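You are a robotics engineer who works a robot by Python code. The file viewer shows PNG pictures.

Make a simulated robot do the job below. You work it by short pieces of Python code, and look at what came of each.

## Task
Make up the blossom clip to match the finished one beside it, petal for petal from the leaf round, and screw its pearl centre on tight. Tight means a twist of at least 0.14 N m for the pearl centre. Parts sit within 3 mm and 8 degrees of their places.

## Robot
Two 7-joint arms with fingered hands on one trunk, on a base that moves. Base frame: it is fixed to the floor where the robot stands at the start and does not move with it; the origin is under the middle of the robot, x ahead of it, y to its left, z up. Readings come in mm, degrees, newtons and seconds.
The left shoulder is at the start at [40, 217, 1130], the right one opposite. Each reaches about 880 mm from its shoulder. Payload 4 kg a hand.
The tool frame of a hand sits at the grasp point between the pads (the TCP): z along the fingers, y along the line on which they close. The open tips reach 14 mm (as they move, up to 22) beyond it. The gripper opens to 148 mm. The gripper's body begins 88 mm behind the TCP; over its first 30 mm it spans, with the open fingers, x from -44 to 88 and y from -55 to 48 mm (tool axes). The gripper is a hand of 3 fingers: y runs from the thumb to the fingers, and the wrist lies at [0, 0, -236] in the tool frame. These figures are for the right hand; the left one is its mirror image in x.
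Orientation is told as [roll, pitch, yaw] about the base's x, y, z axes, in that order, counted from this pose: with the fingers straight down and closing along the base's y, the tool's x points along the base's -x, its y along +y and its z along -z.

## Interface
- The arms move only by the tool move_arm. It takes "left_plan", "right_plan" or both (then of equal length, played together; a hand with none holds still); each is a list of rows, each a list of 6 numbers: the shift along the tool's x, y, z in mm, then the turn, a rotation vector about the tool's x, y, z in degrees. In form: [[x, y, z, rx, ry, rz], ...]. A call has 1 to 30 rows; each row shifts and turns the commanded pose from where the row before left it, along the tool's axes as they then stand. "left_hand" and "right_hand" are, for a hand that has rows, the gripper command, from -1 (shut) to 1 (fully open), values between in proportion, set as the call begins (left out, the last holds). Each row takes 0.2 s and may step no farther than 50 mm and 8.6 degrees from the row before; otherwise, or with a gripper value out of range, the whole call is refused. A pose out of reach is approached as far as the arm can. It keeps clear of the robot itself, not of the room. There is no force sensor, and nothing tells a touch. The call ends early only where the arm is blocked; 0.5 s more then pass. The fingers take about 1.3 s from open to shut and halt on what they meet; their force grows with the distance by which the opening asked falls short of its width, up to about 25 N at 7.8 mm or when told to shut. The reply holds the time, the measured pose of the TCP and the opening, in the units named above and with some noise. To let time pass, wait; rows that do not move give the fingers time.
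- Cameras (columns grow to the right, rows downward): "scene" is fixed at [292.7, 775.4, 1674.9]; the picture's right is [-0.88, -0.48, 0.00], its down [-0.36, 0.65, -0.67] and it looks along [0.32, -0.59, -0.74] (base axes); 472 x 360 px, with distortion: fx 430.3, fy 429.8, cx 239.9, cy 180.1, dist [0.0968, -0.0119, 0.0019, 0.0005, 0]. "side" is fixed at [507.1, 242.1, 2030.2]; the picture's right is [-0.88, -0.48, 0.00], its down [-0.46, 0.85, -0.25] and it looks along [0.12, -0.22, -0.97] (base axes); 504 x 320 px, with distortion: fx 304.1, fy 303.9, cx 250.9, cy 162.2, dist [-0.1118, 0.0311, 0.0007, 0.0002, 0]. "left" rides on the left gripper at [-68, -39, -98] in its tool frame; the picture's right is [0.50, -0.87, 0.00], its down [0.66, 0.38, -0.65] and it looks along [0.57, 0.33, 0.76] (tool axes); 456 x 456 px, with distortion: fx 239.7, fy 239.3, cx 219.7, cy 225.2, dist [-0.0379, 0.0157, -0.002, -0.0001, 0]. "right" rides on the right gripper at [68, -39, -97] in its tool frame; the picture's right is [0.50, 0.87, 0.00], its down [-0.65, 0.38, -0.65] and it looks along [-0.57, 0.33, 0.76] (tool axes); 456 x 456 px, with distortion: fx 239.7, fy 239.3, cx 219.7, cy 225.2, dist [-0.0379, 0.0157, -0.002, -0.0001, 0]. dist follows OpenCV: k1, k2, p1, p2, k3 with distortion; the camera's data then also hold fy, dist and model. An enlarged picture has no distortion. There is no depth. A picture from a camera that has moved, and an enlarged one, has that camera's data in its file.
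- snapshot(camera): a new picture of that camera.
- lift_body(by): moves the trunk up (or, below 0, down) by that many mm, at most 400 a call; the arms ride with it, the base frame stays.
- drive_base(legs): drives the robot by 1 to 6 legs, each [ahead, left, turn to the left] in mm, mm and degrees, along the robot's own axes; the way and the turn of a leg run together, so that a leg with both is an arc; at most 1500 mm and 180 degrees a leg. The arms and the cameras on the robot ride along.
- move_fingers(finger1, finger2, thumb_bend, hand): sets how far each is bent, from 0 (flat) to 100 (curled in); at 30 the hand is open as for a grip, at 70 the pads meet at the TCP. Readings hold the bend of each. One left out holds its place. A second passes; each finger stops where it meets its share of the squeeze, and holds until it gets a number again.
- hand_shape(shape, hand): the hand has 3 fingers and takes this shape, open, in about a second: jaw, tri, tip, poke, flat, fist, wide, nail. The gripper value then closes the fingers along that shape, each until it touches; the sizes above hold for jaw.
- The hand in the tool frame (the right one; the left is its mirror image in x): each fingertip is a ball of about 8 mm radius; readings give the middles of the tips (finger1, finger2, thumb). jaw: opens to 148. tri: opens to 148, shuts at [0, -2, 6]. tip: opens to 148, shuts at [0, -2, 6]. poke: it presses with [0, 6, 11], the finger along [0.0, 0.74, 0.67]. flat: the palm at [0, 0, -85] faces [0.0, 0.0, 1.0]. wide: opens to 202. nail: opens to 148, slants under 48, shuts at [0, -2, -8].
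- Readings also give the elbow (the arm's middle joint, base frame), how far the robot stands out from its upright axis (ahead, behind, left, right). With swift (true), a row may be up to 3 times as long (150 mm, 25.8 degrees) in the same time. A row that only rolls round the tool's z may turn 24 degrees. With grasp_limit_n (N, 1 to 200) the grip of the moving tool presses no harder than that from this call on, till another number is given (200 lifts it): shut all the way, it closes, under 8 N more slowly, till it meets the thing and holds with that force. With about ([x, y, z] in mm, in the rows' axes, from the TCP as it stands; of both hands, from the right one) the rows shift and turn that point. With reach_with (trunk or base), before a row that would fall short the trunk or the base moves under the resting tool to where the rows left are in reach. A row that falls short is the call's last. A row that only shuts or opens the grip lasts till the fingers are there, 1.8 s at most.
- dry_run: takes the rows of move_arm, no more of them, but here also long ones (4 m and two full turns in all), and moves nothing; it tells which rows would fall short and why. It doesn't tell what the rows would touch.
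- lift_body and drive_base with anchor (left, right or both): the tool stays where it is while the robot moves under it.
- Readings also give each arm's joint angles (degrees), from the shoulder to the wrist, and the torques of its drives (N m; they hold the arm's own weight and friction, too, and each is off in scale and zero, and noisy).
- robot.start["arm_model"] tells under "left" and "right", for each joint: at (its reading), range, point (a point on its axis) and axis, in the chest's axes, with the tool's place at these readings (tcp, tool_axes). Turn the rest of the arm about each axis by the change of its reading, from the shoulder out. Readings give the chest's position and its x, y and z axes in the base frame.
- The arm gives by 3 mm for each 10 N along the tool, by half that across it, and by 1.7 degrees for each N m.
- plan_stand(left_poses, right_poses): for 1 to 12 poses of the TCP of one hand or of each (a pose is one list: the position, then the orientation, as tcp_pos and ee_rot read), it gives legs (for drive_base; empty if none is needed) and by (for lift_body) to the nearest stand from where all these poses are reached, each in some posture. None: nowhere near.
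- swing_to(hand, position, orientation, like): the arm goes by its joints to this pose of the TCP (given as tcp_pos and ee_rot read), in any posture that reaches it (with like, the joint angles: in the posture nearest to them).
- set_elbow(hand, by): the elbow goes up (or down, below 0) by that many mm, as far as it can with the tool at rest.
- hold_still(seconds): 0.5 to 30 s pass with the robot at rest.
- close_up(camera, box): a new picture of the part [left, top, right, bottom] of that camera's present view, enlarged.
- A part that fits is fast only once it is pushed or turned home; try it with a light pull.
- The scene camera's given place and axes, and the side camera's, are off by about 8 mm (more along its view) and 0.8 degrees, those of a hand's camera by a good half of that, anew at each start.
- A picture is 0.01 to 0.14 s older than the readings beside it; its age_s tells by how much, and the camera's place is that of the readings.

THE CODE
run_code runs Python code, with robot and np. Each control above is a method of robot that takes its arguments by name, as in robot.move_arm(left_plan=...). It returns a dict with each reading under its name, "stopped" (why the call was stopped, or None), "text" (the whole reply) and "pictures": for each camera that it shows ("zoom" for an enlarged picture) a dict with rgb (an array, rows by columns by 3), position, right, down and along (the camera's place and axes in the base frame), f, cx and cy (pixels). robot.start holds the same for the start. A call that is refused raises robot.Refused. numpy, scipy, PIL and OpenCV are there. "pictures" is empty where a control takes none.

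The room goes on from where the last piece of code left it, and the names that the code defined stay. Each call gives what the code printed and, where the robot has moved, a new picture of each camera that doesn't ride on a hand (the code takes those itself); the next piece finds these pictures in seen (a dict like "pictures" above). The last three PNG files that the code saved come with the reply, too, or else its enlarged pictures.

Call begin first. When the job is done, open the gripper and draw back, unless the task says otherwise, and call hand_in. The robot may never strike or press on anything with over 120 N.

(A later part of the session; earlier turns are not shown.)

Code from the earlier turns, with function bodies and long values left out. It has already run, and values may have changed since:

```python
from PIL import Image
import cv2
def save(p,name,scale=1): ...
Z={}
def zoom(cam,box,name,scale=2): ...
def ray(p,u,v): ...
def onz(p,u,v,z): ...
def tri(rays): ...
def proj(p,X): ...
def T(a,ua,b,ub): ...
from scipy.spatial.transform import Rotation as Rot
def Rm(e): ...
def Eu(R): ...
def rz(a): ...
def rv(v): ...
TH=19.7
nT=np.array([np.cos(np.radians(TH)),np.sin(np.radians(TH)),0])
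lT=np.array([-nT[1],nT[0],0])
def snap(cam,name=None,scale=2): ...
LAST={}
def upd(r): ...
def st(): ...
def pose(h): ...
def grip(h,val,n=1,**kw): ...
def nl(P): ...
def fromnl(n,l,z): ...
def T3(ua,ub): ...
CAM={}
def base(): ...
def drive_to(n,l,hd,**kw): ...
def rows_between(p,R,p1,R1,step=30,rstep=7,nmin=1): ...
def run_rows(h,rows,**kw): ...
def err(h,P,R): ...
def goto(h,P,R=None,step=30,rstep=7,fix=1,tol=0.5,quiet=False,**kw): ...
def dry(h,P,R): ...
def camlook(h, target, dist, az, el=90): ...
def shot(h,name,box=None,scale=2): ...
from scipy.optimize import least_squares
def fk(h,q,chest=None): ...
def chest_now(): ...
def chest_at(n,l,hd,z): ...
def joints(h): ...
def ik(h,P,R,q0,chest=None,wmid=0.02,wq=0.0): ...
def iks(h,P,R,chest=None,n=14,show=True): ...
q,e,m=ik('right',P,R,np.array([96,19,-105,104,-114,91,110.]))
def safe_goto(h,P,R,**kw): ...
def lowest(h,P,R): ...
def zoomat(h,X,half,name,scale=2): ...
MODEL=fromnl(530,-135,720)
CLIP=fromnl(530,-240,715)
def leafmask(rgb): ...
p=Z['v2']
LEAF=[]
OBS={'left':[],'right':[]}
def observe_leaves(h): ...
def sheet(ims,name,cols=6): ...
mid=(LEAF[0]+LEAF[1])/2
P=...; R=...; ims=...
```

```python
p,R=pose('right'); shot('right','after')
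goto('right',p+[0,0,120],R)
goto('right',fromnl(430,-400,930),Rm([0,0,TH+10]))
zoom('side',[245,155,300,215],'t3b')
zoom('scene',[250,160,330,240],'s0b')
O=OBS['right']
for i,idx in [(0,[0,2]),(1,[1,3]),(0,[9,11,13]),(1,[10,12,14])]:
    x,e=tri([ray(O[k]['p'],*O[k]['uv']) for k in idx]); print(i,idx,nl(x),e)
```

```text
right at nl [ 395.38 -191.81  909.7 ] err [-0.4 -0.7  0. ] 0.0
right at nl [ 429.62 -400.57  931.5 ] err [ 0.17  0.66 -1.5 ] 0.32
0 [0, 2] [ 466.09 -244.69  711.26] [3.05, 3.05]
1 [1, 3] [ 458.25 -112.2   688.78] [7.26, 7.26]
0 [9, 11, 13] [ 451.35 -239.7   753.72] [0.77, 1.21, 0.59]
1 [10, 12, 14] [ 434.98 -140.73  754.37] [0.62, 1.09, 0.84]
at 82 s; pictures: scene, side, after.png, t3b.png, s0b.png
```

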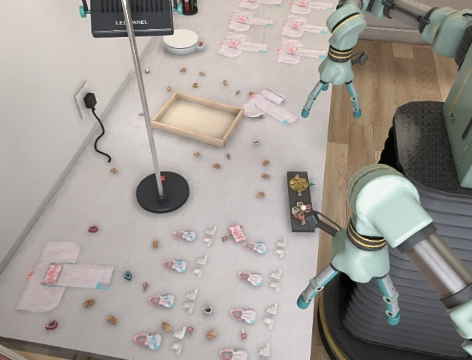

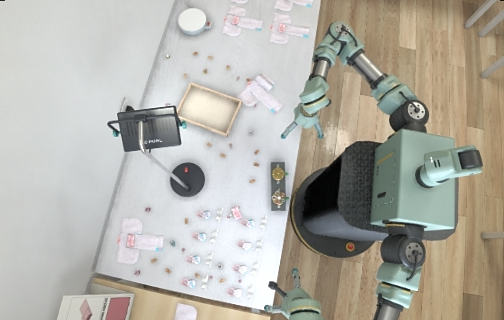

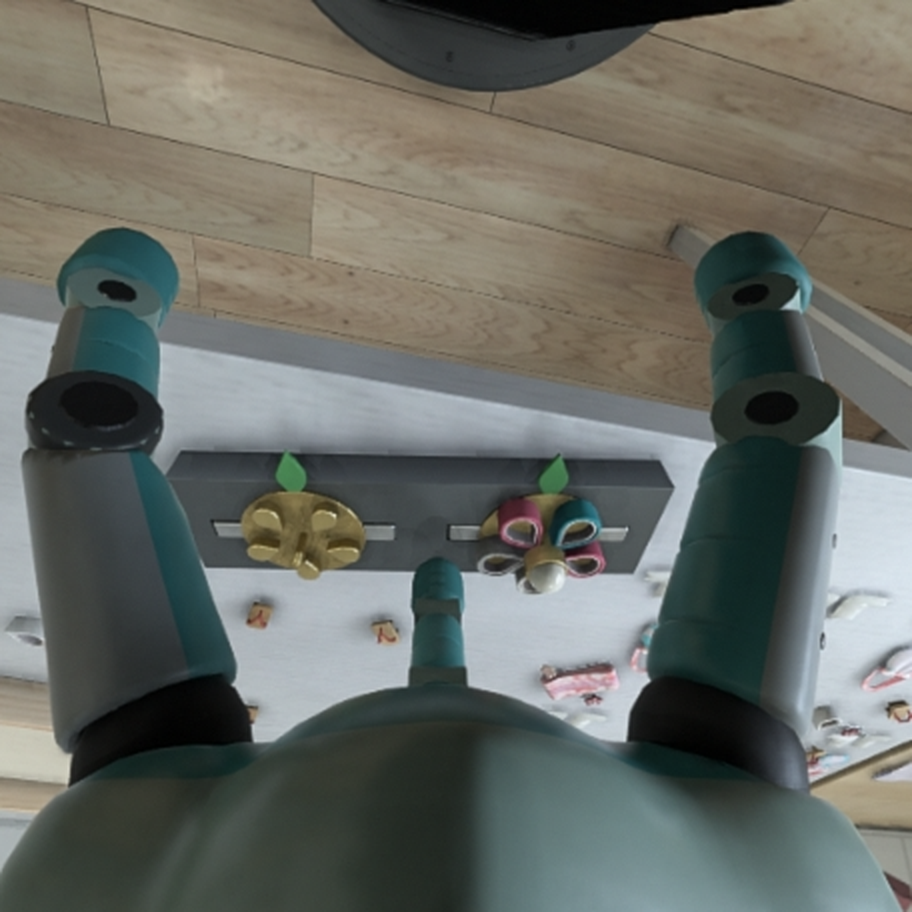

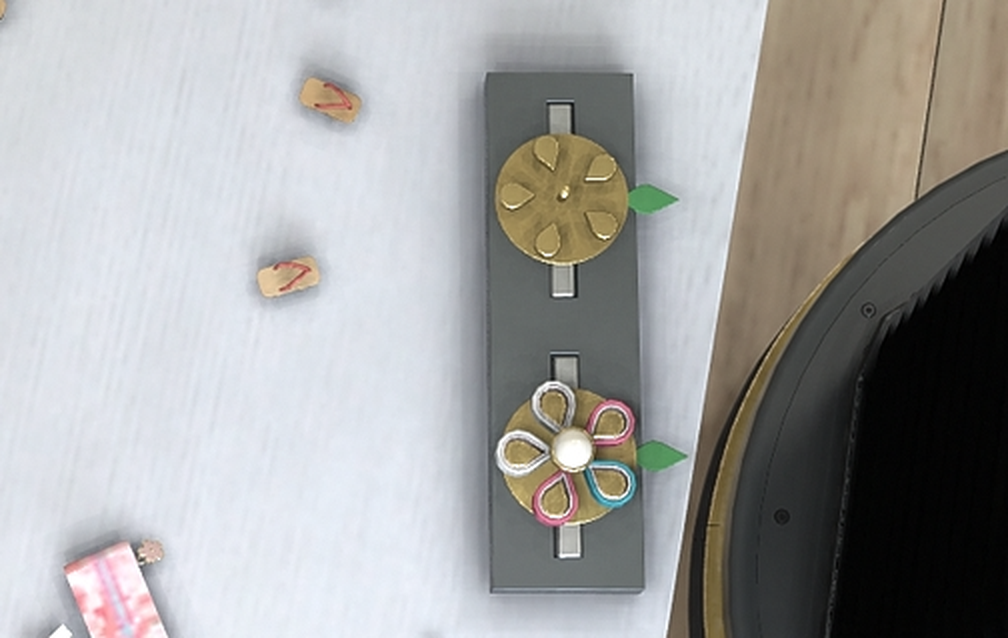

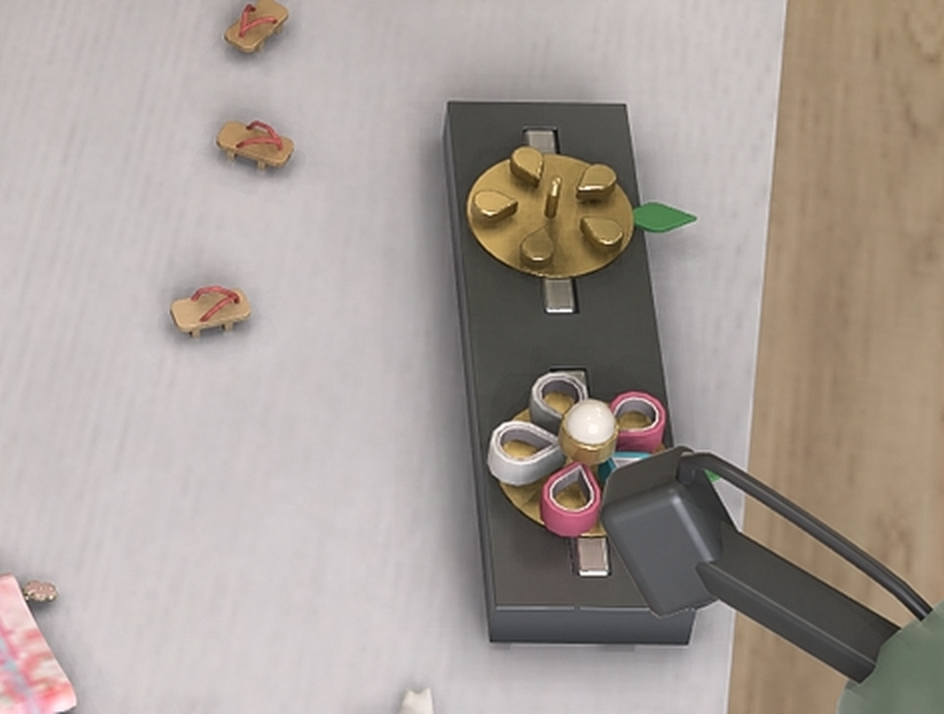

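```python
LEAF=[fromnl(451.4,-239.7,754),fromnl(435,-140.7,754)]
OBS['right']=[OBS['right'][k] for k in [9,10,11,12,13,14]]
mid=(LEAF[0]+LEAF[1])/2
def path_low(h,P,R):
    p,Rr=pose(h); w=Rot.from_matrix(Rr.T@R).as_rotvec(degrees=True)
    return min(lowest(h,p+(P-p)*s,Rr@rv(w*s)) for s in np.linspace(0,1,11))
ims=[]
for (az,el,d,off) in [(30,50,250,[30,0]),(60,65,260,[40,0]),(60,80,270,[40,0]),(90,50,250,[30,0]),(120,55,250,[0,0]),(150,50,250,[0,0]),(180,50,240,[0,0]),(210,50,240,[0,0]),(150,65,300,[30,0]),(90,40,260,[0,30])]:
    P,R=camlook('right',mid+fromnl(off[0],off[1],0),d,az,el)
    lo=path_low('right',P,R)
    print(az,el,nl(P),Eu(R),lo)
    if lo<825: continue
    if safe_goto('right',P,R,fix=0,quiet=True) is not None:
        ims+=observe_leaves('right'); shot('right','cal%d_%d'%(az,el),scale=0); print(joints('right'))
sheet(ims,'sheet.png')
```

```text
30 50 [ 400.41 -230.14  846.7 ] [-0.38  0.73 19.75] 831.618347734449
right at nl [ 402.32 -228.49  844.7 ] err [-1.25 -2.19  2.  ] 0.51
[  76.4   18.8  -84.9  126.6 -141.7  122.   153.6]
60 65 [ 451.42 -241.61  874.09] [-8.02 13.69 48.78] 829.9730216996143
[  89.8   13.1  -94.5  106.3 -125.2  122.6  110.6]
60 80 [ 467.13 -214.42  895.48] [-16.56  26.38  45.84] 838.4393414945768
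[  96.2   -0.5 -103.7   85.8 -118.5  131.8   96.2]
90 50 [ 471.39 -273.21  846.7 ] [-0.38  0.73 79.75] 831.618347734449
right at nl [ 469.58 -275.31  845.4 ] err [1.   2.58 1.3 ] 0.17
[  87.1   26.7  -95.2  117.5 -128.3  104.3   87.7]
120 55 [ 478.94 -255.72  853.58] [ -2.88   5.06 109.62] 829.995616236428
right at nl [ 480.23 -255.65  855.7 ] err [-1.19 -0.51 -2.12] 0.35
[  93.2   20.1 -101.4  114.8 -126.   102.1   62.5]
150 50 [ 514.18 -233.27  846.7 ] [ -0.38   0.73 139.75] 831.618347734449
right at nl [ 513.84 -230.61  846.6 ] err [ 1.22 -2.39  0.1 ] 0.15
[  93.4   18.5 -103.   105.1 -118.7   92.9   28. ]
180 50 [ 519.78 -192.01  839.04] [ -0.38   0.73 169.75] 823.9579033032592
210 50 [ 510.43 -153.48  839.04] [  -0.38    0.73 -160.25] 823.9579033032592
150 65 [ 539.25 -230.43  910.34] [ -8.02  13.69 138.78] 831.348066852036
right at nl [ 539.48 -232.25  909.4 ] err [-0.83  1.64  0.94] 0.31
[ 104.    13.8 -105.7  108.4 -124.9   99.2   32.9]
90 40 [ 441.39 -265.71  837.31] [ 4.64 -7.92 79.44] 816.6376784361227
at 97 s; pictures: scene, side, sheet.png
```

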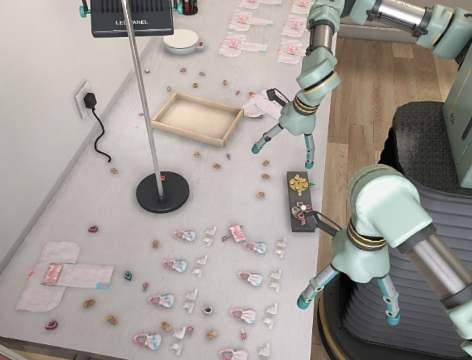

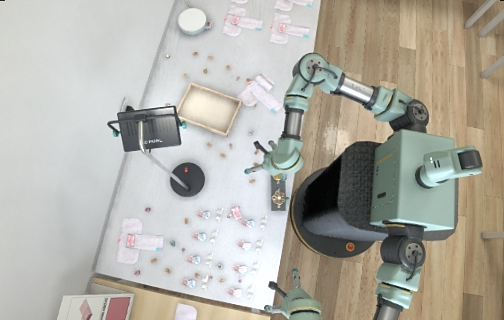

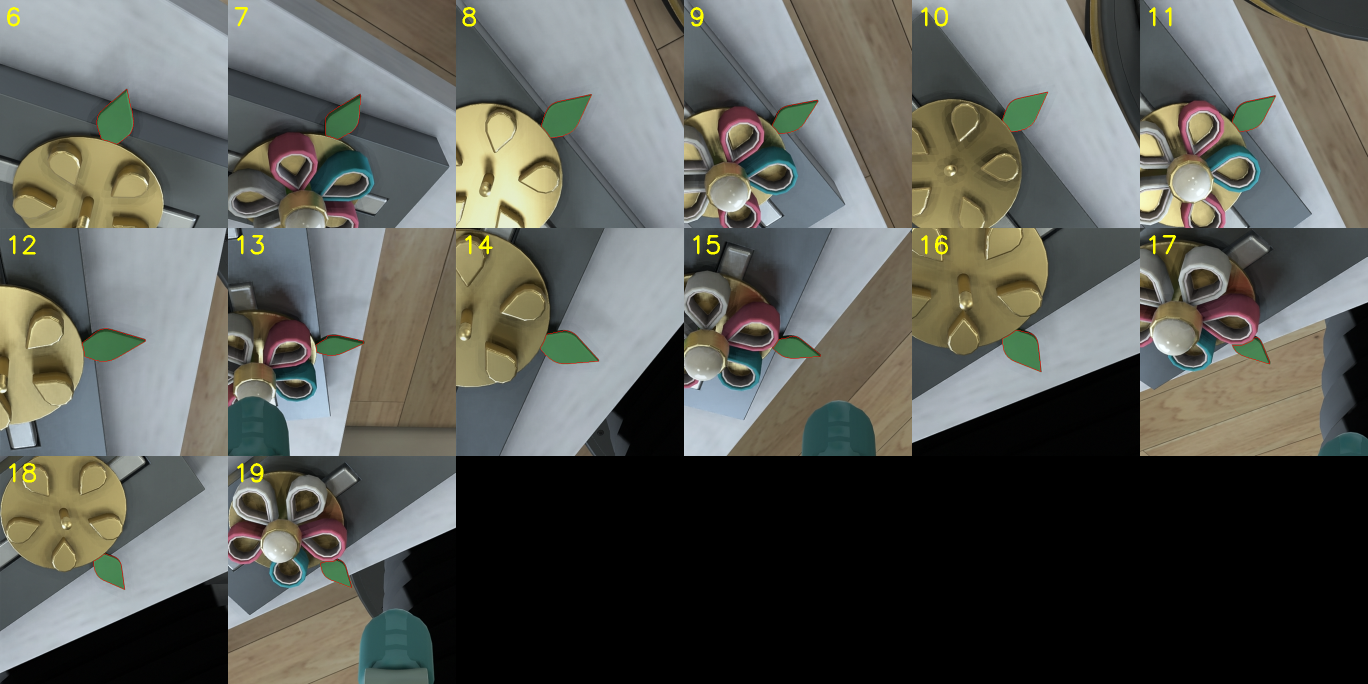

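```python
def camRT(p):
    Rw=np.array([p['right'],p['down'],p['along']],float).T; U,_,Vt=np.linalg.svd(Rw)
    return np.array(p['position'],float),U@Vt
DEL={'left':np.zeros(6),'right':np.zeros(6)}
def corr(p,d=None):
    if d is None: d=DEL[p['hand']]
    o,Rw=camRT(p); q=dict(p); R2=Rw@rv(d[3:]); q['position']=o+Rw@d[:3]
    q['right'],q['down'],q['along']=R2.T; return q
def calib(h,obs,X0):
    n=len(X0)
    def f(x):
        d=x[:6]; X=x[6:].reshape(n,3); res=[]
        for o in obs:
            q=corr(o['p'],d); oo,dd=ray(q,*o['uv']); v=X[o['i']]-oo; e=v-dd*(v@dd)
            res+=[e@q['right'],e@q['down']]
        return np.r_[res,d[:3]/5*0.3,d[3:]/0.5*0.3]
    s=least_squares(f,np.r_[np.zeros(6),np.ravel(X0)],loss='soft_l1',f_scale=0.5)
    C=np.linalg.inv(s.jac.T@s.jac)*0.3**2
    print('delta',s.x[:6],'sd',np.sqrt(np.diag(C)));print('res',s.fun[:-6].reshape(-1,2).T)
    return s.x[:6],s.x[6:].reshape(n,3)
obs=[o for k,o in enumerate(OBS['right']) if k not in(15,17)]
d,X=calib('right',obs,LEAF); print([nl(x) for x in X],np.linalg.norm(X[0]-X[1]))
np.set_printoptions(precision=4)
p=obs[0]['p']; print({k:v for k,v in p.items() if k!='rgb'})
np.set_printoptions(precision=2)
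for o in obs:
    P,R=o['p']['tcp']; oo,Rw=camRT(o['p']); print(R.T@(oo-P),Rot.from_matrix((R.T@Rw)@CAM['right'][1].T).as_rotvec(degrees=True))
```

```text
delta [ -0.     1.06 -15.68  -0.23   0.32   0.08] sd [0.97 1.28 1.83 0.21 0.2  0.33 0.37 0.4  0.84 0.5  0.5  0.71]
res [[-0.56 -0.26 -0.79 -1.17  1.04  0.95 -1.06 -0.91  0.69  0.83 -0.29 -0.09  0.32  0.5   0.72 -0.27  0.1   0.13]
 [ 0.36  0.42  0.46  0.3  -0.45 -0.28 -0.31 -0.14 -0.17 -0.26  0.01  0.08  0.65  0.24 -0.18  0.01 -0.13 -0.34]]
[array([ 450.25, -241.48,  758.83]), array([ 433.04, -137.12,  759.41])] 105.76823302057535
{'position': array([ 542. , -145.9, 1008.3]), 'right': array([-0.9416, -0.3369, -0.0009]), 'down': array([-0.3064,  0.8552,  0.4179]), 'along': array([-0.14  ,  0.3937, -0.9085]), 'f': 1360.0, 'cx': 236.5, 'cy': 463.8, 'age_s': 0.046, 'hand': 'right', 'tcp': (array([525.8, -99.3, 893.8]), array([[-0.1902, -0.9771,  0.095 ],
       [-0.9519,  0.1599, -0.2614],
       [ 0.2402, -0.1401, -0.9605]]))}
[ 68.78 -39.33 -96.26] [-0.07  0.01 -0.02]
[ 68.78 -39.33 -96.26] [-0.07  0.01 -0.02]
[ 68.78 -38.83 -96.62] [ 0.01 -0.01 -0.12]
[ 68.78 -38.83 -96.62] [ 0.01 -0.01 -0.12]
[ 66.72 -38.96 -96.56] [-0.01  0.01 -0.03]
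[ 66.72 -38.96 -96.56] [-0.01  0.01 -0.03]
[ 68.37 -38.75 -97.22] [-0.11  0.   -0.07]
[ 68.37 -38.75 -97.22] [-0.11  0.   -0.07]
[ 67.7  -39.62 -97.19] [-0.1  -0.01 -0.06]
[ 67.7  -39.62 -97.19] [-0.1  -0.01 -0.06]
[ 67.62 -38.19 -95.99] [-0.04  0.   -0.2 ]
[ 67.62 -38.19 -95.99] [-0.04  0.   -0.2 ]
[ 67.47 -40.39 -98.17] [-0.06 -0.04  0.05]
[ 67.47 -40.39 -98.17] [-0.06 -0.04  0.05]
[ 67.34 -39.96 -96.56] [ 0.04 -0.2  -0.14]
[ 69.56 -39.01 -96.8 ] [-0.09 -0.13 -0.02]
[ 67.92 -39.82 -96.93] [-0.07 -0.03 -0.08]
[ 67.92 -39.82 -96.93] [-0.07 -0.03 -0.08]
at 97 s; pictures: none, as the robot has not moved
```

```python
for i in range(8):
    st(); p=robot.snapshot(camera='right')['pictures']['right']
    print(LAST['right_tcp_pos'],LAST['right_ee_rot'],p['position'],np.round(np.array(p['along'])*1000,1),LAST['robot x, y, heading'],LAST['chest position'])
obs=[o for k,o in enumerate(OBS['right']) if k not in(0,1,2,3,15,17)]
d,X=calib('right',obs,LEAF); print([nl(x) for x in X],np.linalg.norm(X[0]-X[1]))
obs=[o for k,o in enumerate(OBS['right']) if k not in(0,1,2,3,4,5,15,17)]
d,X=calib('right',obs,LEAF); print([nl(x) for x in X],np.linalg.norm(X[0]-X[1]))
```

```text
[586.2, -36.5, 909.6] [-8.1, 13.5, 139.0] [ 634.9  -44.8 1024.3] [-417.9   74.5 -905.4] [127.0, -159.0, 19.2] [128.5, -154.8, 1128.8]
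[586.2, -36.6, 909.6] [-8.1, 13.5, 139.0] [ 634.9  -44.8 1024.3] [-418.    74.5 -905.4] [127.0, -159.0, 19.2] [128.6, -154.8, 1128.8]
[586.3, -36.6, 909.6] [-8.1, 13.5, 139.0] [ 634.9  -44.9 1024.3] [-418.    74.6 -905.4] [127.0, -159.0, 19.2] [128.6, -154.8, 1128.8]
[586.3, -36.6, 909.6] [-8.1, 13.5, 139.0] [ 634.9  -44.8 1024.3] [-417.9   74.6 -905.4] [127.0, -159.0, 19.2] [128.6, -154.8, 1128.8]
[586.2, -36.6, 909.6] [-8.1, 13.5, 139.0] [ 634.9  -44.8 1024.3] [-418.    74.6 -905.4] [127.0, -159.0, 19.2] [128.6, -154.8, 1128.8]
[586.2, -36.6, 909.6] [-8.1, 13.5, 139.0] [ 634.9  -44.8 1024.3] [-417.9   74.5 -905.4] [127.0, -159.0, 19.2] [128.6, -154.8, 1128.8]
[586.2, -36.6, 909.6] [-8.1, 13.5, 139.0] [ 634.9  -44.8 1024.3] [-417.9   74.6 -905.4] [127.0, -159.0, 19.2] [128.6, -154.8, 1128.8]
[586.2, -36.6, 909.6] [-8.1, 13.5, 139.0] [ 634.9  -44.8 1024.3] [-417.9   74.6 -905.4] [127.0, -159.0, 19.2] [128.6, -154.8, 1128.8]
delta [  0.92   1.74 -12.48  -0.07   0.15  -0.18] sd [0.94 1.35 1.67 0.24 0.2  0.34 0.4  0.42 0.84 0.52 0.48 0.7 ]
res [[ 0.18  0.42 -1.45 -1.18  0.51  0.68 -0.38 -0.28 -0.02  0.26  0.23 -0.44  0.06  0.1 ]
 [-0.03  0.03 -0.17 -0.08 -0.09 -0.14  0.06  0.21  0.8   0.35 -0.35 -0.1   0.22 -0.43]]
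[array([ 450.77, -241.01,  759.17]), array([ 433.49, -137.91,  759.14])] 104.53914063884726
delta [ -0.05   3.88 -16.78   0.25   0.27   0.3 ] sd [1.14 2.12 4.31 0.35 0.23 0.41 0.43 0.67 1.01 0.85 0.8  0.86]
res [[-0.67 -0.82  0.75  0.74 -0.24 -0.13  0.2   0.25  0.47 -0.52  0.05 -0.11]
 [-0.03 -0.13  0.   -0.12  0.13  0.24  0.73  0.38 -0.24 -0.2  -0.1  -0.31]]
[array([ 450.42, -241.18,  759.91]), array([ 433.69, -136.53,  759.82])] 105.97624166503745
at 101 s; pictures: scene, side
```

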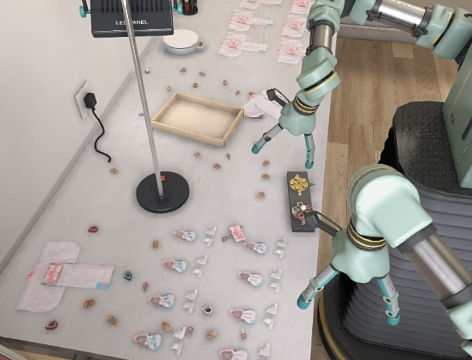

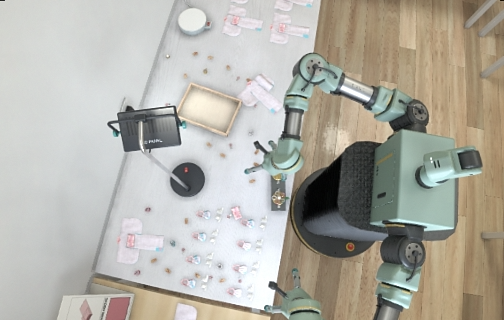

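```python
def draw(p,polys,name=None,scale=2,cols=None,d=None):
    q=corr(p,d) if p.get('hand') in DEL else p
    im=cv2.resize(np.asarray(p['rgb']).astype(np.uint8),None,fx=scale,fy=scale,interpolation=cv2.INTER_CUBIC)
    for k,pl in enumerate(polys):
        uv=np.array([(proj(q,X)+0.5)*scale-0.5 for X in pl]); c=(255,0,0) if cols is None else cols[k%len(cols)]
        if len(uv)==1: cv2.circle(im,tuple(int(round(a)) for a in uv[0]),3,c,-1)
        else: cv2.polylines(im,[np.round(uv*16).astype(np.int32)],False,c,1,cv2.LINE_AA,4)
    if name: Image.fromarray(im).save(name)
    return im
def ball(p,C,r,d=None):
    o=corr(p,d)['position']; v=C-o; v/=np.linalg.norm(v); a=np.cross(v,[0,0,1.]); a/=np.linalg.norm(a); b=np.cross(v,a)
    return [C+r*(a*np.cos(t)+b*np.sin(t)) for t in np.linspace(0,2*np.pi,40)]
p=shot('right','tmp',scale=0); P,R=p['tcp']; tips=np.array(LAST['right_fingertips'])
ims=[]
for d in [np.zeros(6),np.array([0.9,1.7,-12.5,-0.07,0.15,-0.18])]:
    ims.append(draw(p,[ball(p,P+R@t,8,d) for t in tips],d=d)[150:700])
Image.fromarray(np.vstack(ims)).save('o.png')
```

```text
at 101 s; pictures: o.png
```

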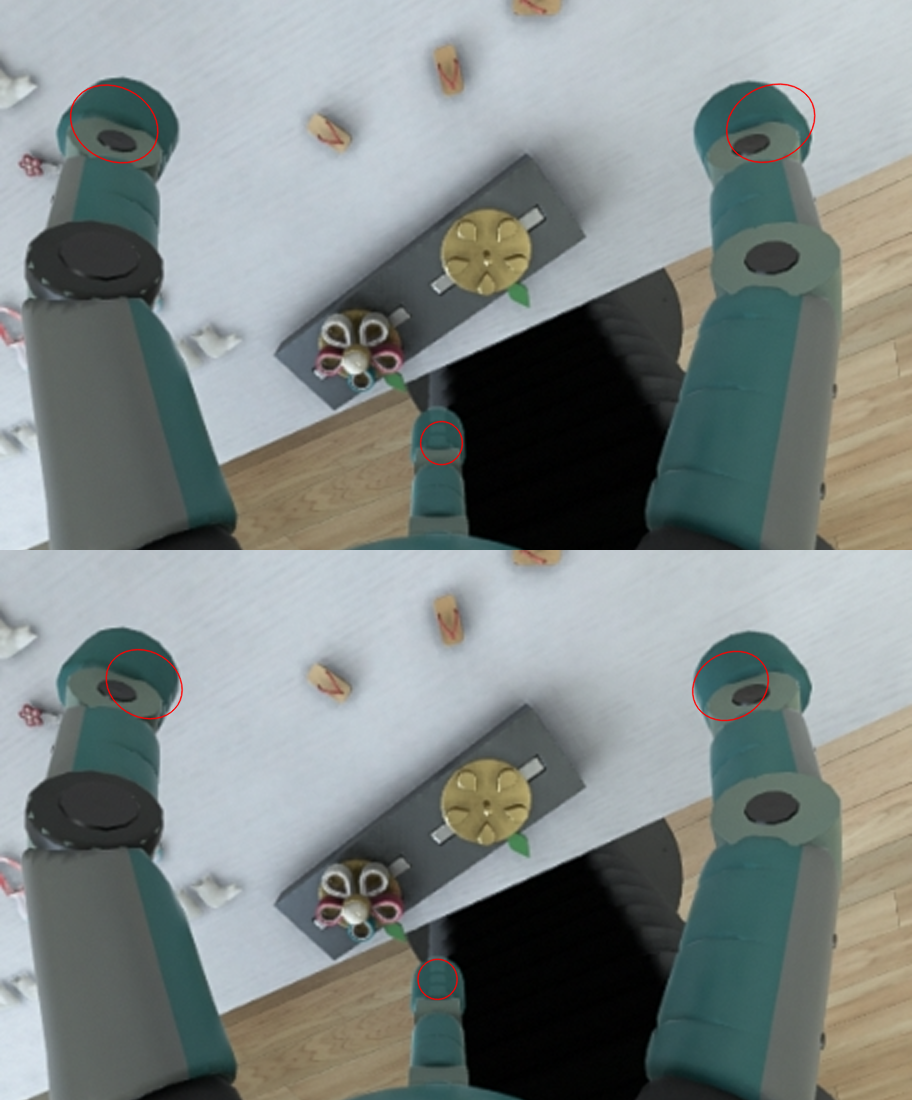

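```python
DEL['right']=np.array([0.7,1.7,-13,-0.07,0.2,-0.1])
def zoomat(h,X,half,name,scale=2):
    p=dict(robot.snapshot(camera=h)['pictures'][h]); p['hand']=h; u,v=proj(corr(p) if h in DEL else p,X)
    H,W=p['rgb'].shape[:2]
    u=np.clip(u,half,W-half); v=np.clip(v,half,H-half)
    return shot(h,name,[u-half,v-half,u+half,v+half],scale)
CLIP=fromnl(487,-247,762); MODEL=fromnl(470,-143,770)
ims=[]
for k,(az,el,d) in enumerate([(150,50,250),(60,82,255),(20,50,250)]):
    P,R=camlook('right',(CLIP+MODEL)/2,d,az,el); lo=path_low('right',P,R); print(lo)
    if lo<825: P[2]+=825-lo
    safe_goto('right',P,R,quiet=True); st()
    a=zoomat('right',CLIP,45,'gc%d'%k,0); b=zoomat('right',MODEL,48,'gm%d'%k,0); shot('right','gf%d'%k,scale=0)
    Image.fromarray(np.hstack([cv2.resize(np.asarray(x['rgb']).astype(np.uint8),None,fx=2,fy=2,interpolation=cv2.INTER_CUBIC) for x in (a,b)])).save('g%d.png'%k)
```

```text
843.618347734449
835.7366082568418
right at nl [ 467.83 -214.35  892.5 ] err [-2.18  0.52  1.05] 0.26
834.5532461865083
at 113 s; pictures: scene, side, g0.png, g1.png, g2.png
```

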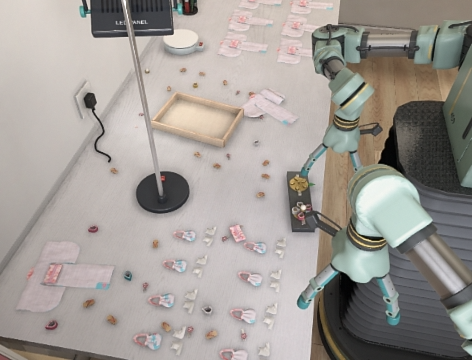

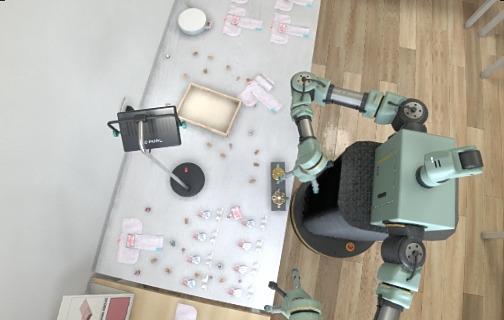

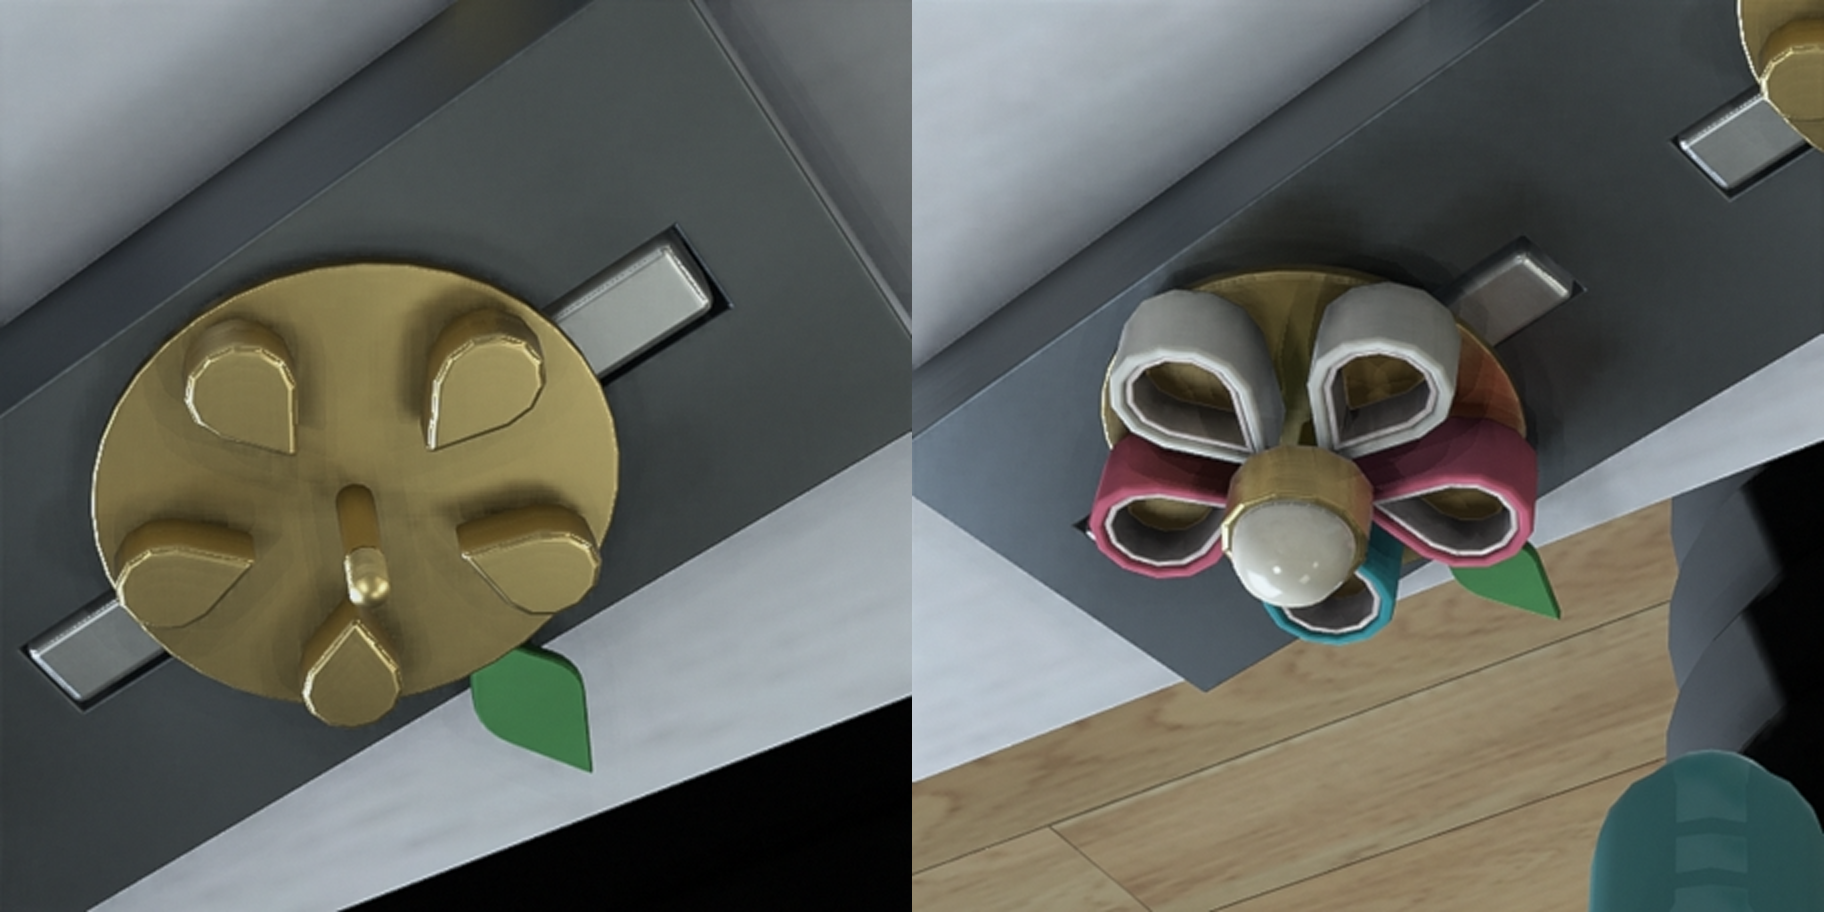

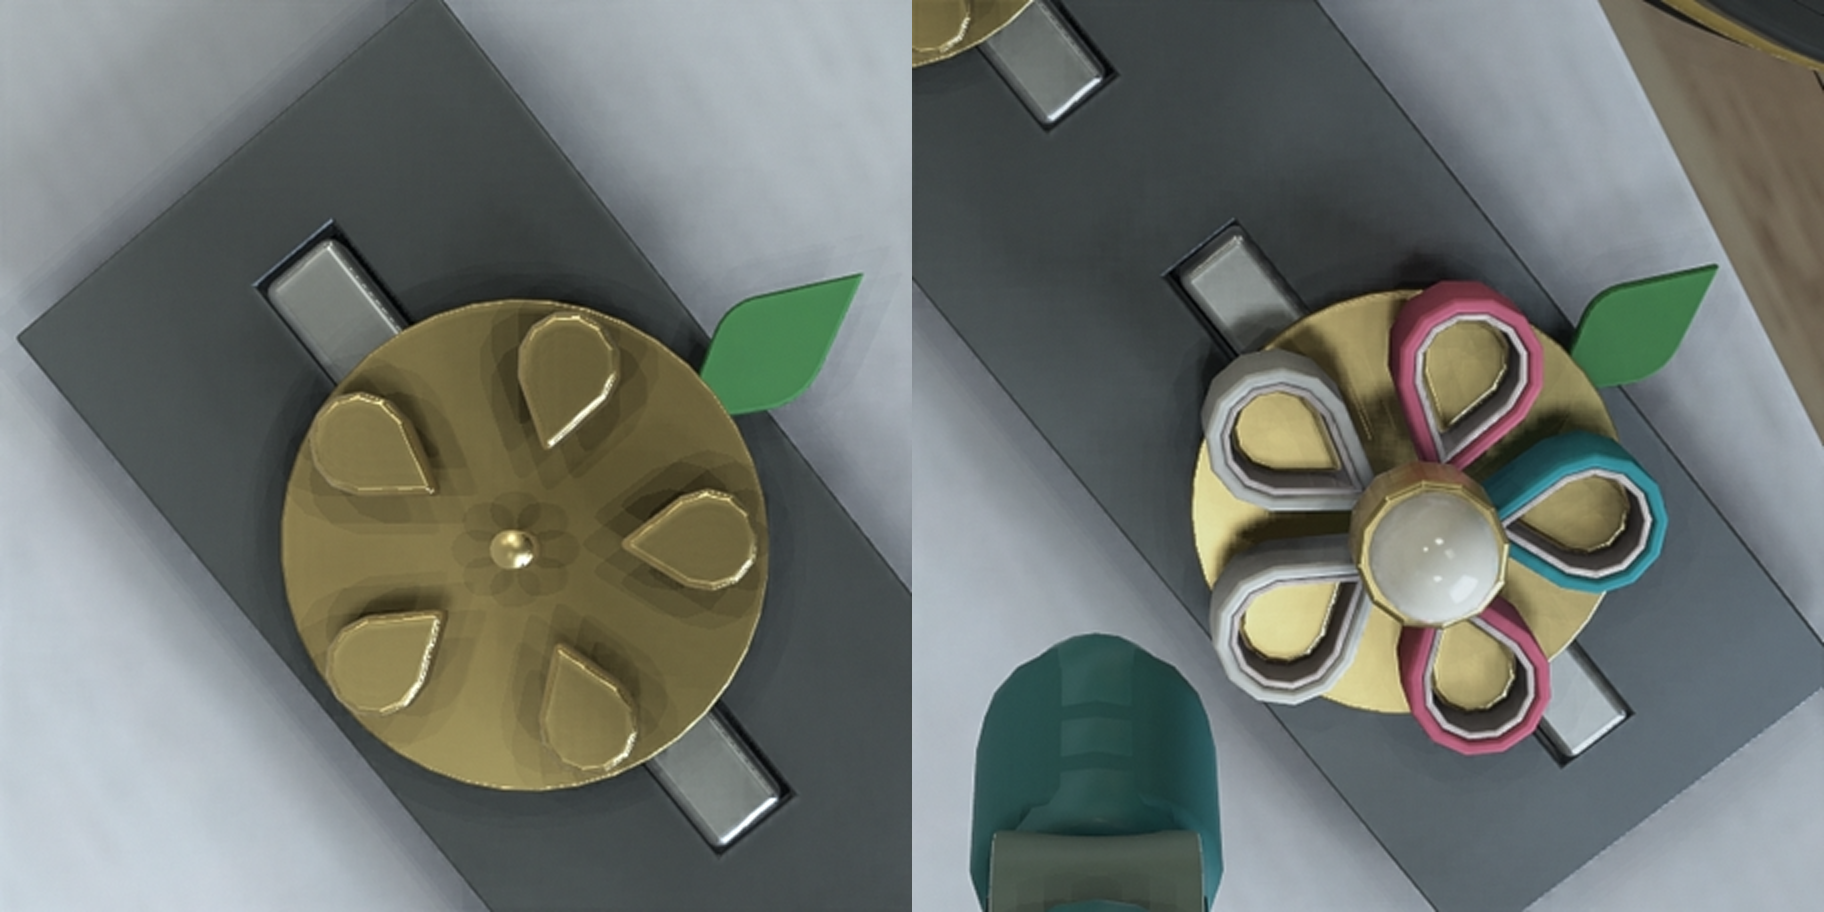

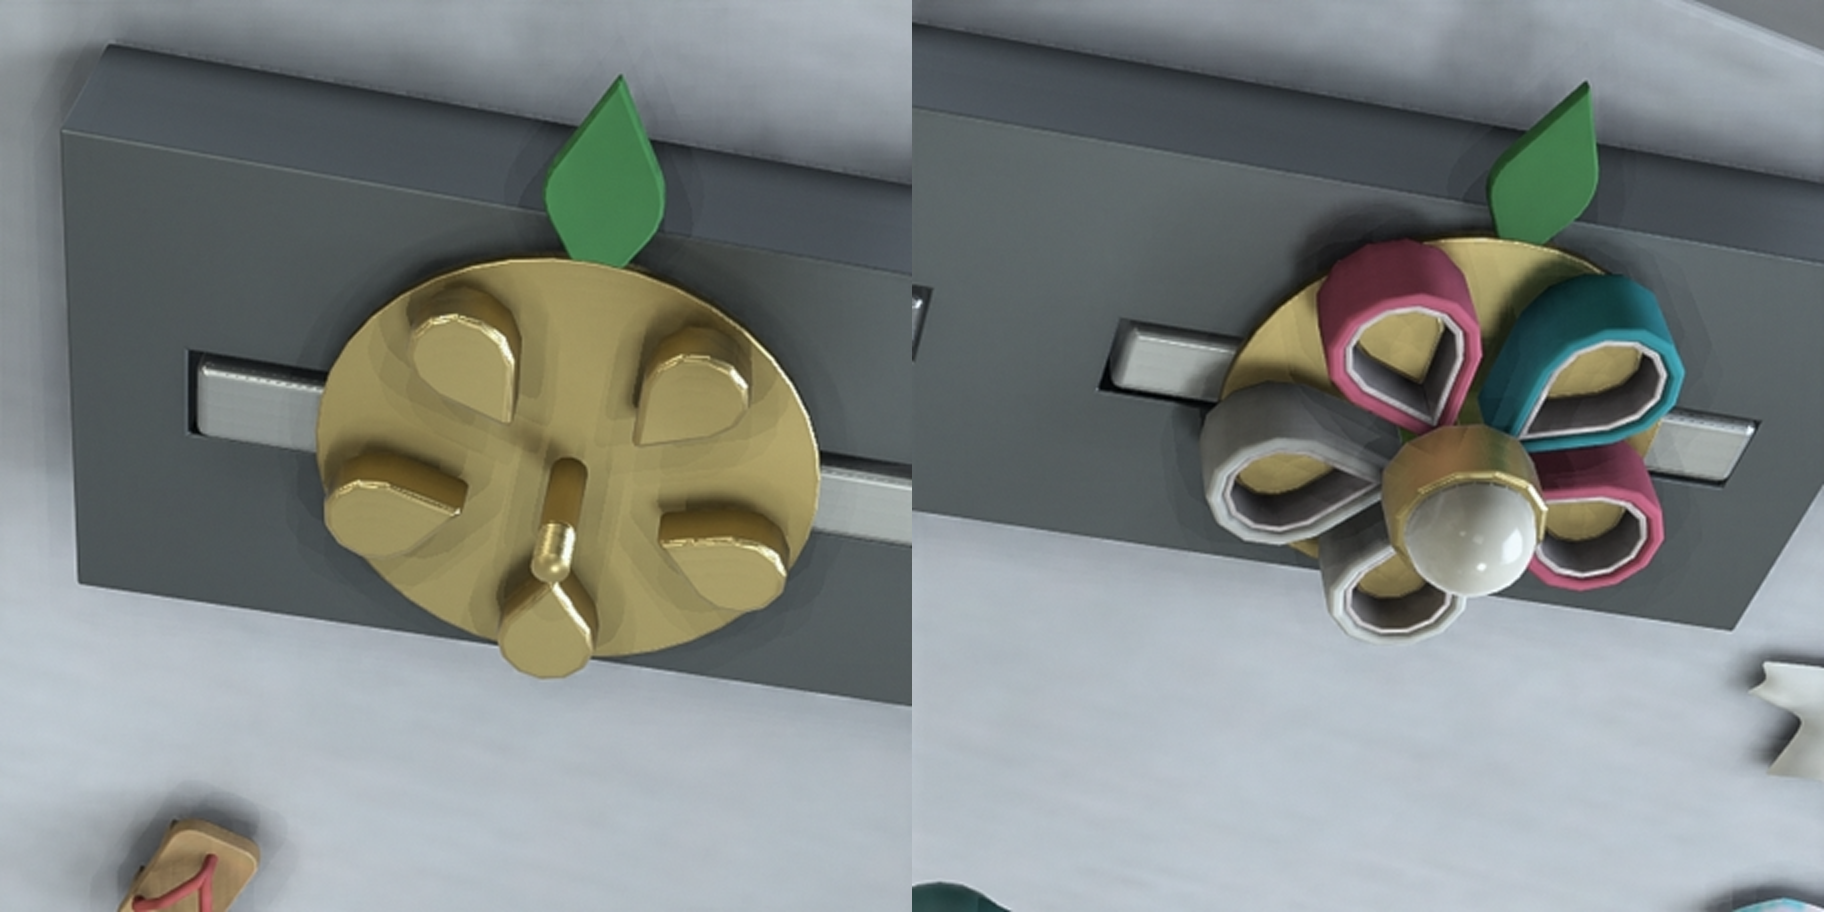

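```python
def TT(lst,sc=2,offs=0):
    rays=[ray(corr(Z[n]) if Z[n].get('hand') in DEL else Z[n],(u-offs+0.5)/sc-0.5,(v+0.5)/sc-0.5) for n,u,v in lst]
    return tri(rays)
pts={'216':[(462,553),(549,446),(509,421)],'144':[(357,622),(623,545),(637,443)],'72':[(252,562),(558,648),(662,541)],'0':[(293,451),(442,612),(553,582)],'288':[(432,448),(432,492),(460,513)],
'screwball':[(368,585),(512,550),(551,563)],'screwbase':[(353,500),None,(570,473)],'leaftip':[(592,770),(862,274),(621,78)],'slotA':[(675,226),(253,288),(188,433)],'slotB':[(733,307),(333,220),(188,350)],
'corner':[None,(18,338),(78,582)],'cornerN':[None,(428,-12),(62,129)]}
G={}
for k,v in pts.items():
    x,e=TT([('gc%d'%i,*uv) for i,uv in enumerate(v) if uv]); G[k]=x; print(k,nl(x),e)
pts={'pearl':[(1293,548),(1436,558),(1471,532)],'leaftip':[(1559,617),(1717,265),(1586,84)],'cornerN':[(1206,691),(1826,688),None],'in216':[(1378,498),(1440,463),(1435,424)],'in288':[(1337,455),(1362,491),(1380,481)]}
for k,v in pts.items():
    x,e=TT([('gm%d'%i,*uv) for i,uv in enumerate(v) if uv],offs=912); G['m'+k]=x; print('m',k,nl(x),e)
c=np.mean([G[k] for k in ['0','72','144','216','288']],0); print('centre',nl(c),[np.linalg.norm(G[k]-c).round(2) for k in ['0','72','144','216','288']])
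# table height from stand bottom corner
o,dv=ray(corr(Z['gc2']),109/2,44/2); x,e=tri([(o,dv),(G['cornerN'],np.array([0,0,1.]))]); print('stand bottom',nl(x),e)
```

```text
216 [ 477.82 -243.2   765.  ] [0.25, 0.35, 0.23]
144 [ 475.85 -230.06  765.46] [0.4, 0.3, 0.1]
72 [ 487.87 -223.95  765.21] [0.43, 0.3, 0.17]
0 [ 497.4  -233.61  765.13] [0.45, 0.58, 0.45]
288 [ 491.3  -245.47  765.47] [0.62, 0.47, 0.34]
screwball [ 486.13 -235.26  775.25] [0.46, 0.53, 0.36]
screwbase [ 486.34 -235.36  760.26] [0.22, 0.22]
leaftip [ 438.62 -242.58  758.82] [0.28, 0.26, 0.12]
slotA [ 497.64 -275.1   757.59] [0.27, 0.38, 0.12]
slotB [ 486.36 -276.87  757.63] [0.29, 0.37, 0.19]
corner [ 523.03 -283.29  758.12] [0.31, 0.31]
cornerN [ 464.38 -292.61  757.32] [0.1, 0.1]
m pearl [ 468.79 -131.51  779.9 ] [0.43, 0.37, 0.2]
m leaftip [ 421.55 -139.08  758.75] [0.04, 0.21, 0.24]
m cornerN [434.52 -85.67 759.82] [1.25, 1.25]
m in216 [ 462.8  -137.99  769.88] [0.91, 0.48, 0.45]
m in288 [ 472.58 -139.73  770.9 ] [0.16, 0.25, 0.11]
centre [ 486.05 -235.26  765.25] [np.float64(11.47), np.float64(11.45), np.float64(11.45), np.float64(11.44), np.float64(11.48)]
stand bottom [ 464.36 -292.66  740.03] [0.06, 0.06]
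at 113 s; pictures: none, as the robot has not moved
```

```python
def projN(q,X):
    X=np.asarray(X,float)-np.array(q['position']); x,y,z=X@np.array(q['right']),X@np.array(q['down']),X@np.array(q['along'])
    x=x/z;y=y/z
    if q.get('dist') is not None:
        k1,k2,p1,p2,k3=q['dist'];r2=x*x+y*y;c=1+k1*r2+k2*r2*r2+k3*r2**3
        x,y=x*c+2*p1*x*y+p2*(r2+2*x*x),y*c+p1*(r2+2*y*y)+2*p2*x*y
    return np.stack([q['f']*x+q['cx'],q.get('fy',q['f'])*y+q['cy']],-1)
def CQ(p): return corr(p) if p.get('hand') in DEL else p
def rectify(p,C,ex,ey,half,ppm=12,grid=5):
    n=int(2*half*ppm); g=(np.arange(n)-n/2)/ppm
    X=C[None,None]+g[None,:,None]*ex[None,None]-g[:,None,None]*ey[None,None]
    uv=projN(CQ(p),X).astype(np.float32)
    im=cv2.remap(np.asarray(p['rgb']).astype(np.uint8),uv[...,0],uv[...,1],cv2.INTER_CUBIC)
    if grid:
        for a in np.arange(-int(half/grid)*grid,half+.01,grid):
            for b in np.arange(-int(half/grid)*grid,half+.01,grid):
                cv2.drawMarker(im,(int(n/2+a*ppm),int(n/2-b*ppm)),(255,0,0) if (a or b) else (0,255,255),cv2.MARKER_CROSS,5 if (a or b) else 15,1)
    return im
ex=G['0']-c; ex[2]=0; ex/=np.linalg.norm(ex); ey=np.cross([0,0,1],ex); print(np.degrees(np.arctan2(ex@lT,ex@nT)))
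a=rectify(Z['gc1'],c+[0,0,0.2],ex,ey,32,14)
cm=G['mpearl'].copy(); cm[2]=771
b=rectify(Z['gm1'],cm,ex,ey,32,14)
Image.fromarray(np.hstack([a,b])).save('o.png')
```

```text
8.271552492123847
at 113 s; pictures: o.png
```

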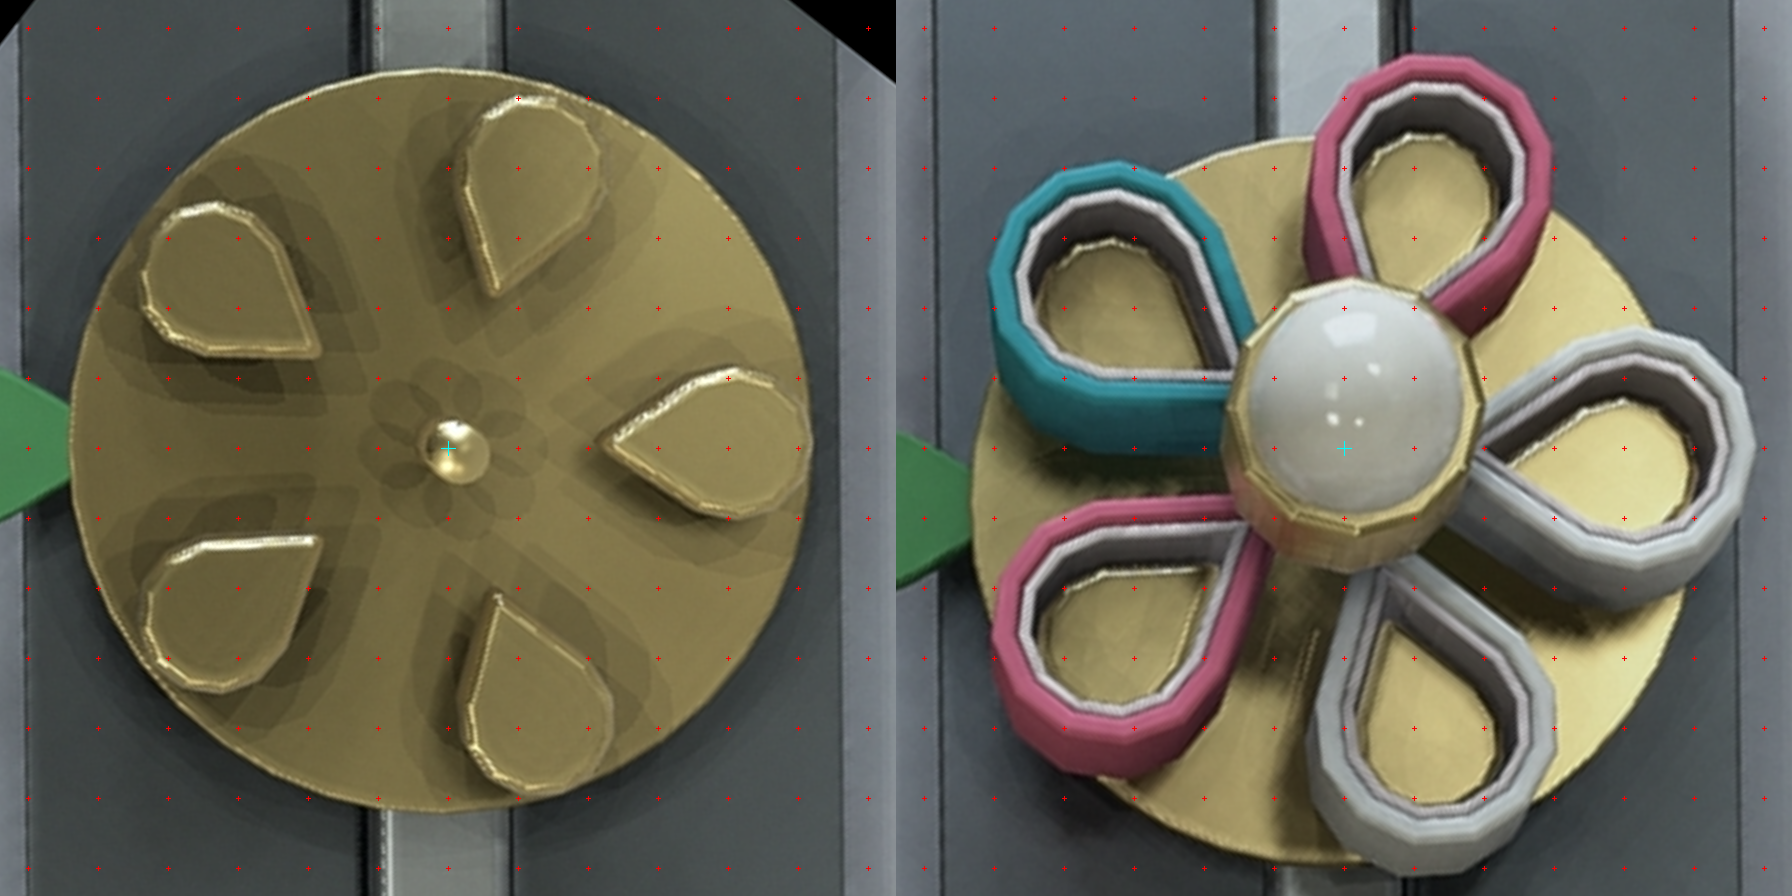

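```python
def onzc(name,u,v,z,sc=2): return onz(CQ(Z[name]),(u+.5)/sc-.5,(v+.5)/sc-.5,z)
cs=np.array([nl(onzc('v2',u,v,757.7)) for u,v in [(247,152),(372,79),(589,516),(477,571)]]); print(cs,cs.mean(0))
dl=(cs[2]+cs[3]-cs[0]-cs[1])/2; print('orig angle',np.degrees(np.arctan2(-dl[0],dl[1])),np.linalg.norm(dl))
STAND0=cs.mean(0)
# part places from side camera at true height, offset by the clip
off=onzc('v2',367,226,775)-onzc('t3',520,189,777); print(off)
PARTS={k:onzc(a,u,v,751)+off*[1,1,0] for k,(a,u,v) in {'pinkA':('t1',218,122),'pinkB':('t1',143,523),'teal':('t1',372,332),'whiteA':('t1',662,474),'whiteB':('t2',631,533),'yellow':('t2',358,161),'pearl':('t2',128,66),'lampbase':('full_side',578*2/3,535*2/3)}.items()}
for k,v in PARTS.items(): print(k,nl(v))
for uv in [(240,218),(560,352)]: print('edge',nl(onzc('v1',*uv,740)))
for uv in [(510,50),(690,460)]: print('edge',nl(onzc('v2',*uv,740)))
shot('right','now')
```

```text
[[ 533.   -286.84  757.7 ]
 [ 473.37 -284.43  757.7 ]
 [ 479.99  -74.32  757.7 ]
 [ 539.32  -76.4   757.7 ]] [ 506.42 -180.5   757.7 ]
orig angle -1.7617759893730944 210.37130899239222
[ 1.7 -4.1 -2. ]
pinkA [1010.78    3.04  751.  ]
pinkB [997.15 263.06 751.  ]
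teal [876.14 122.57 751.  ]
whiteA [668.87 180.94 751.  ]
whiteB [ 631.31 -404.3   751.  ]
yellow [ 894.88 -680.52  751.  ]
pearl [1095.14 -736.1   751.  ]
lampbase [ 869.01 -147.94  751.  ]
edge [ 502.98 -435.46  740.  ]
edge [ 480.83 -233.95  740.  ]
edge [ 412.05 -273.75  740.  ]
edge [420.3 -67.3 740. ]
at 113 s; pictures: now.png
```

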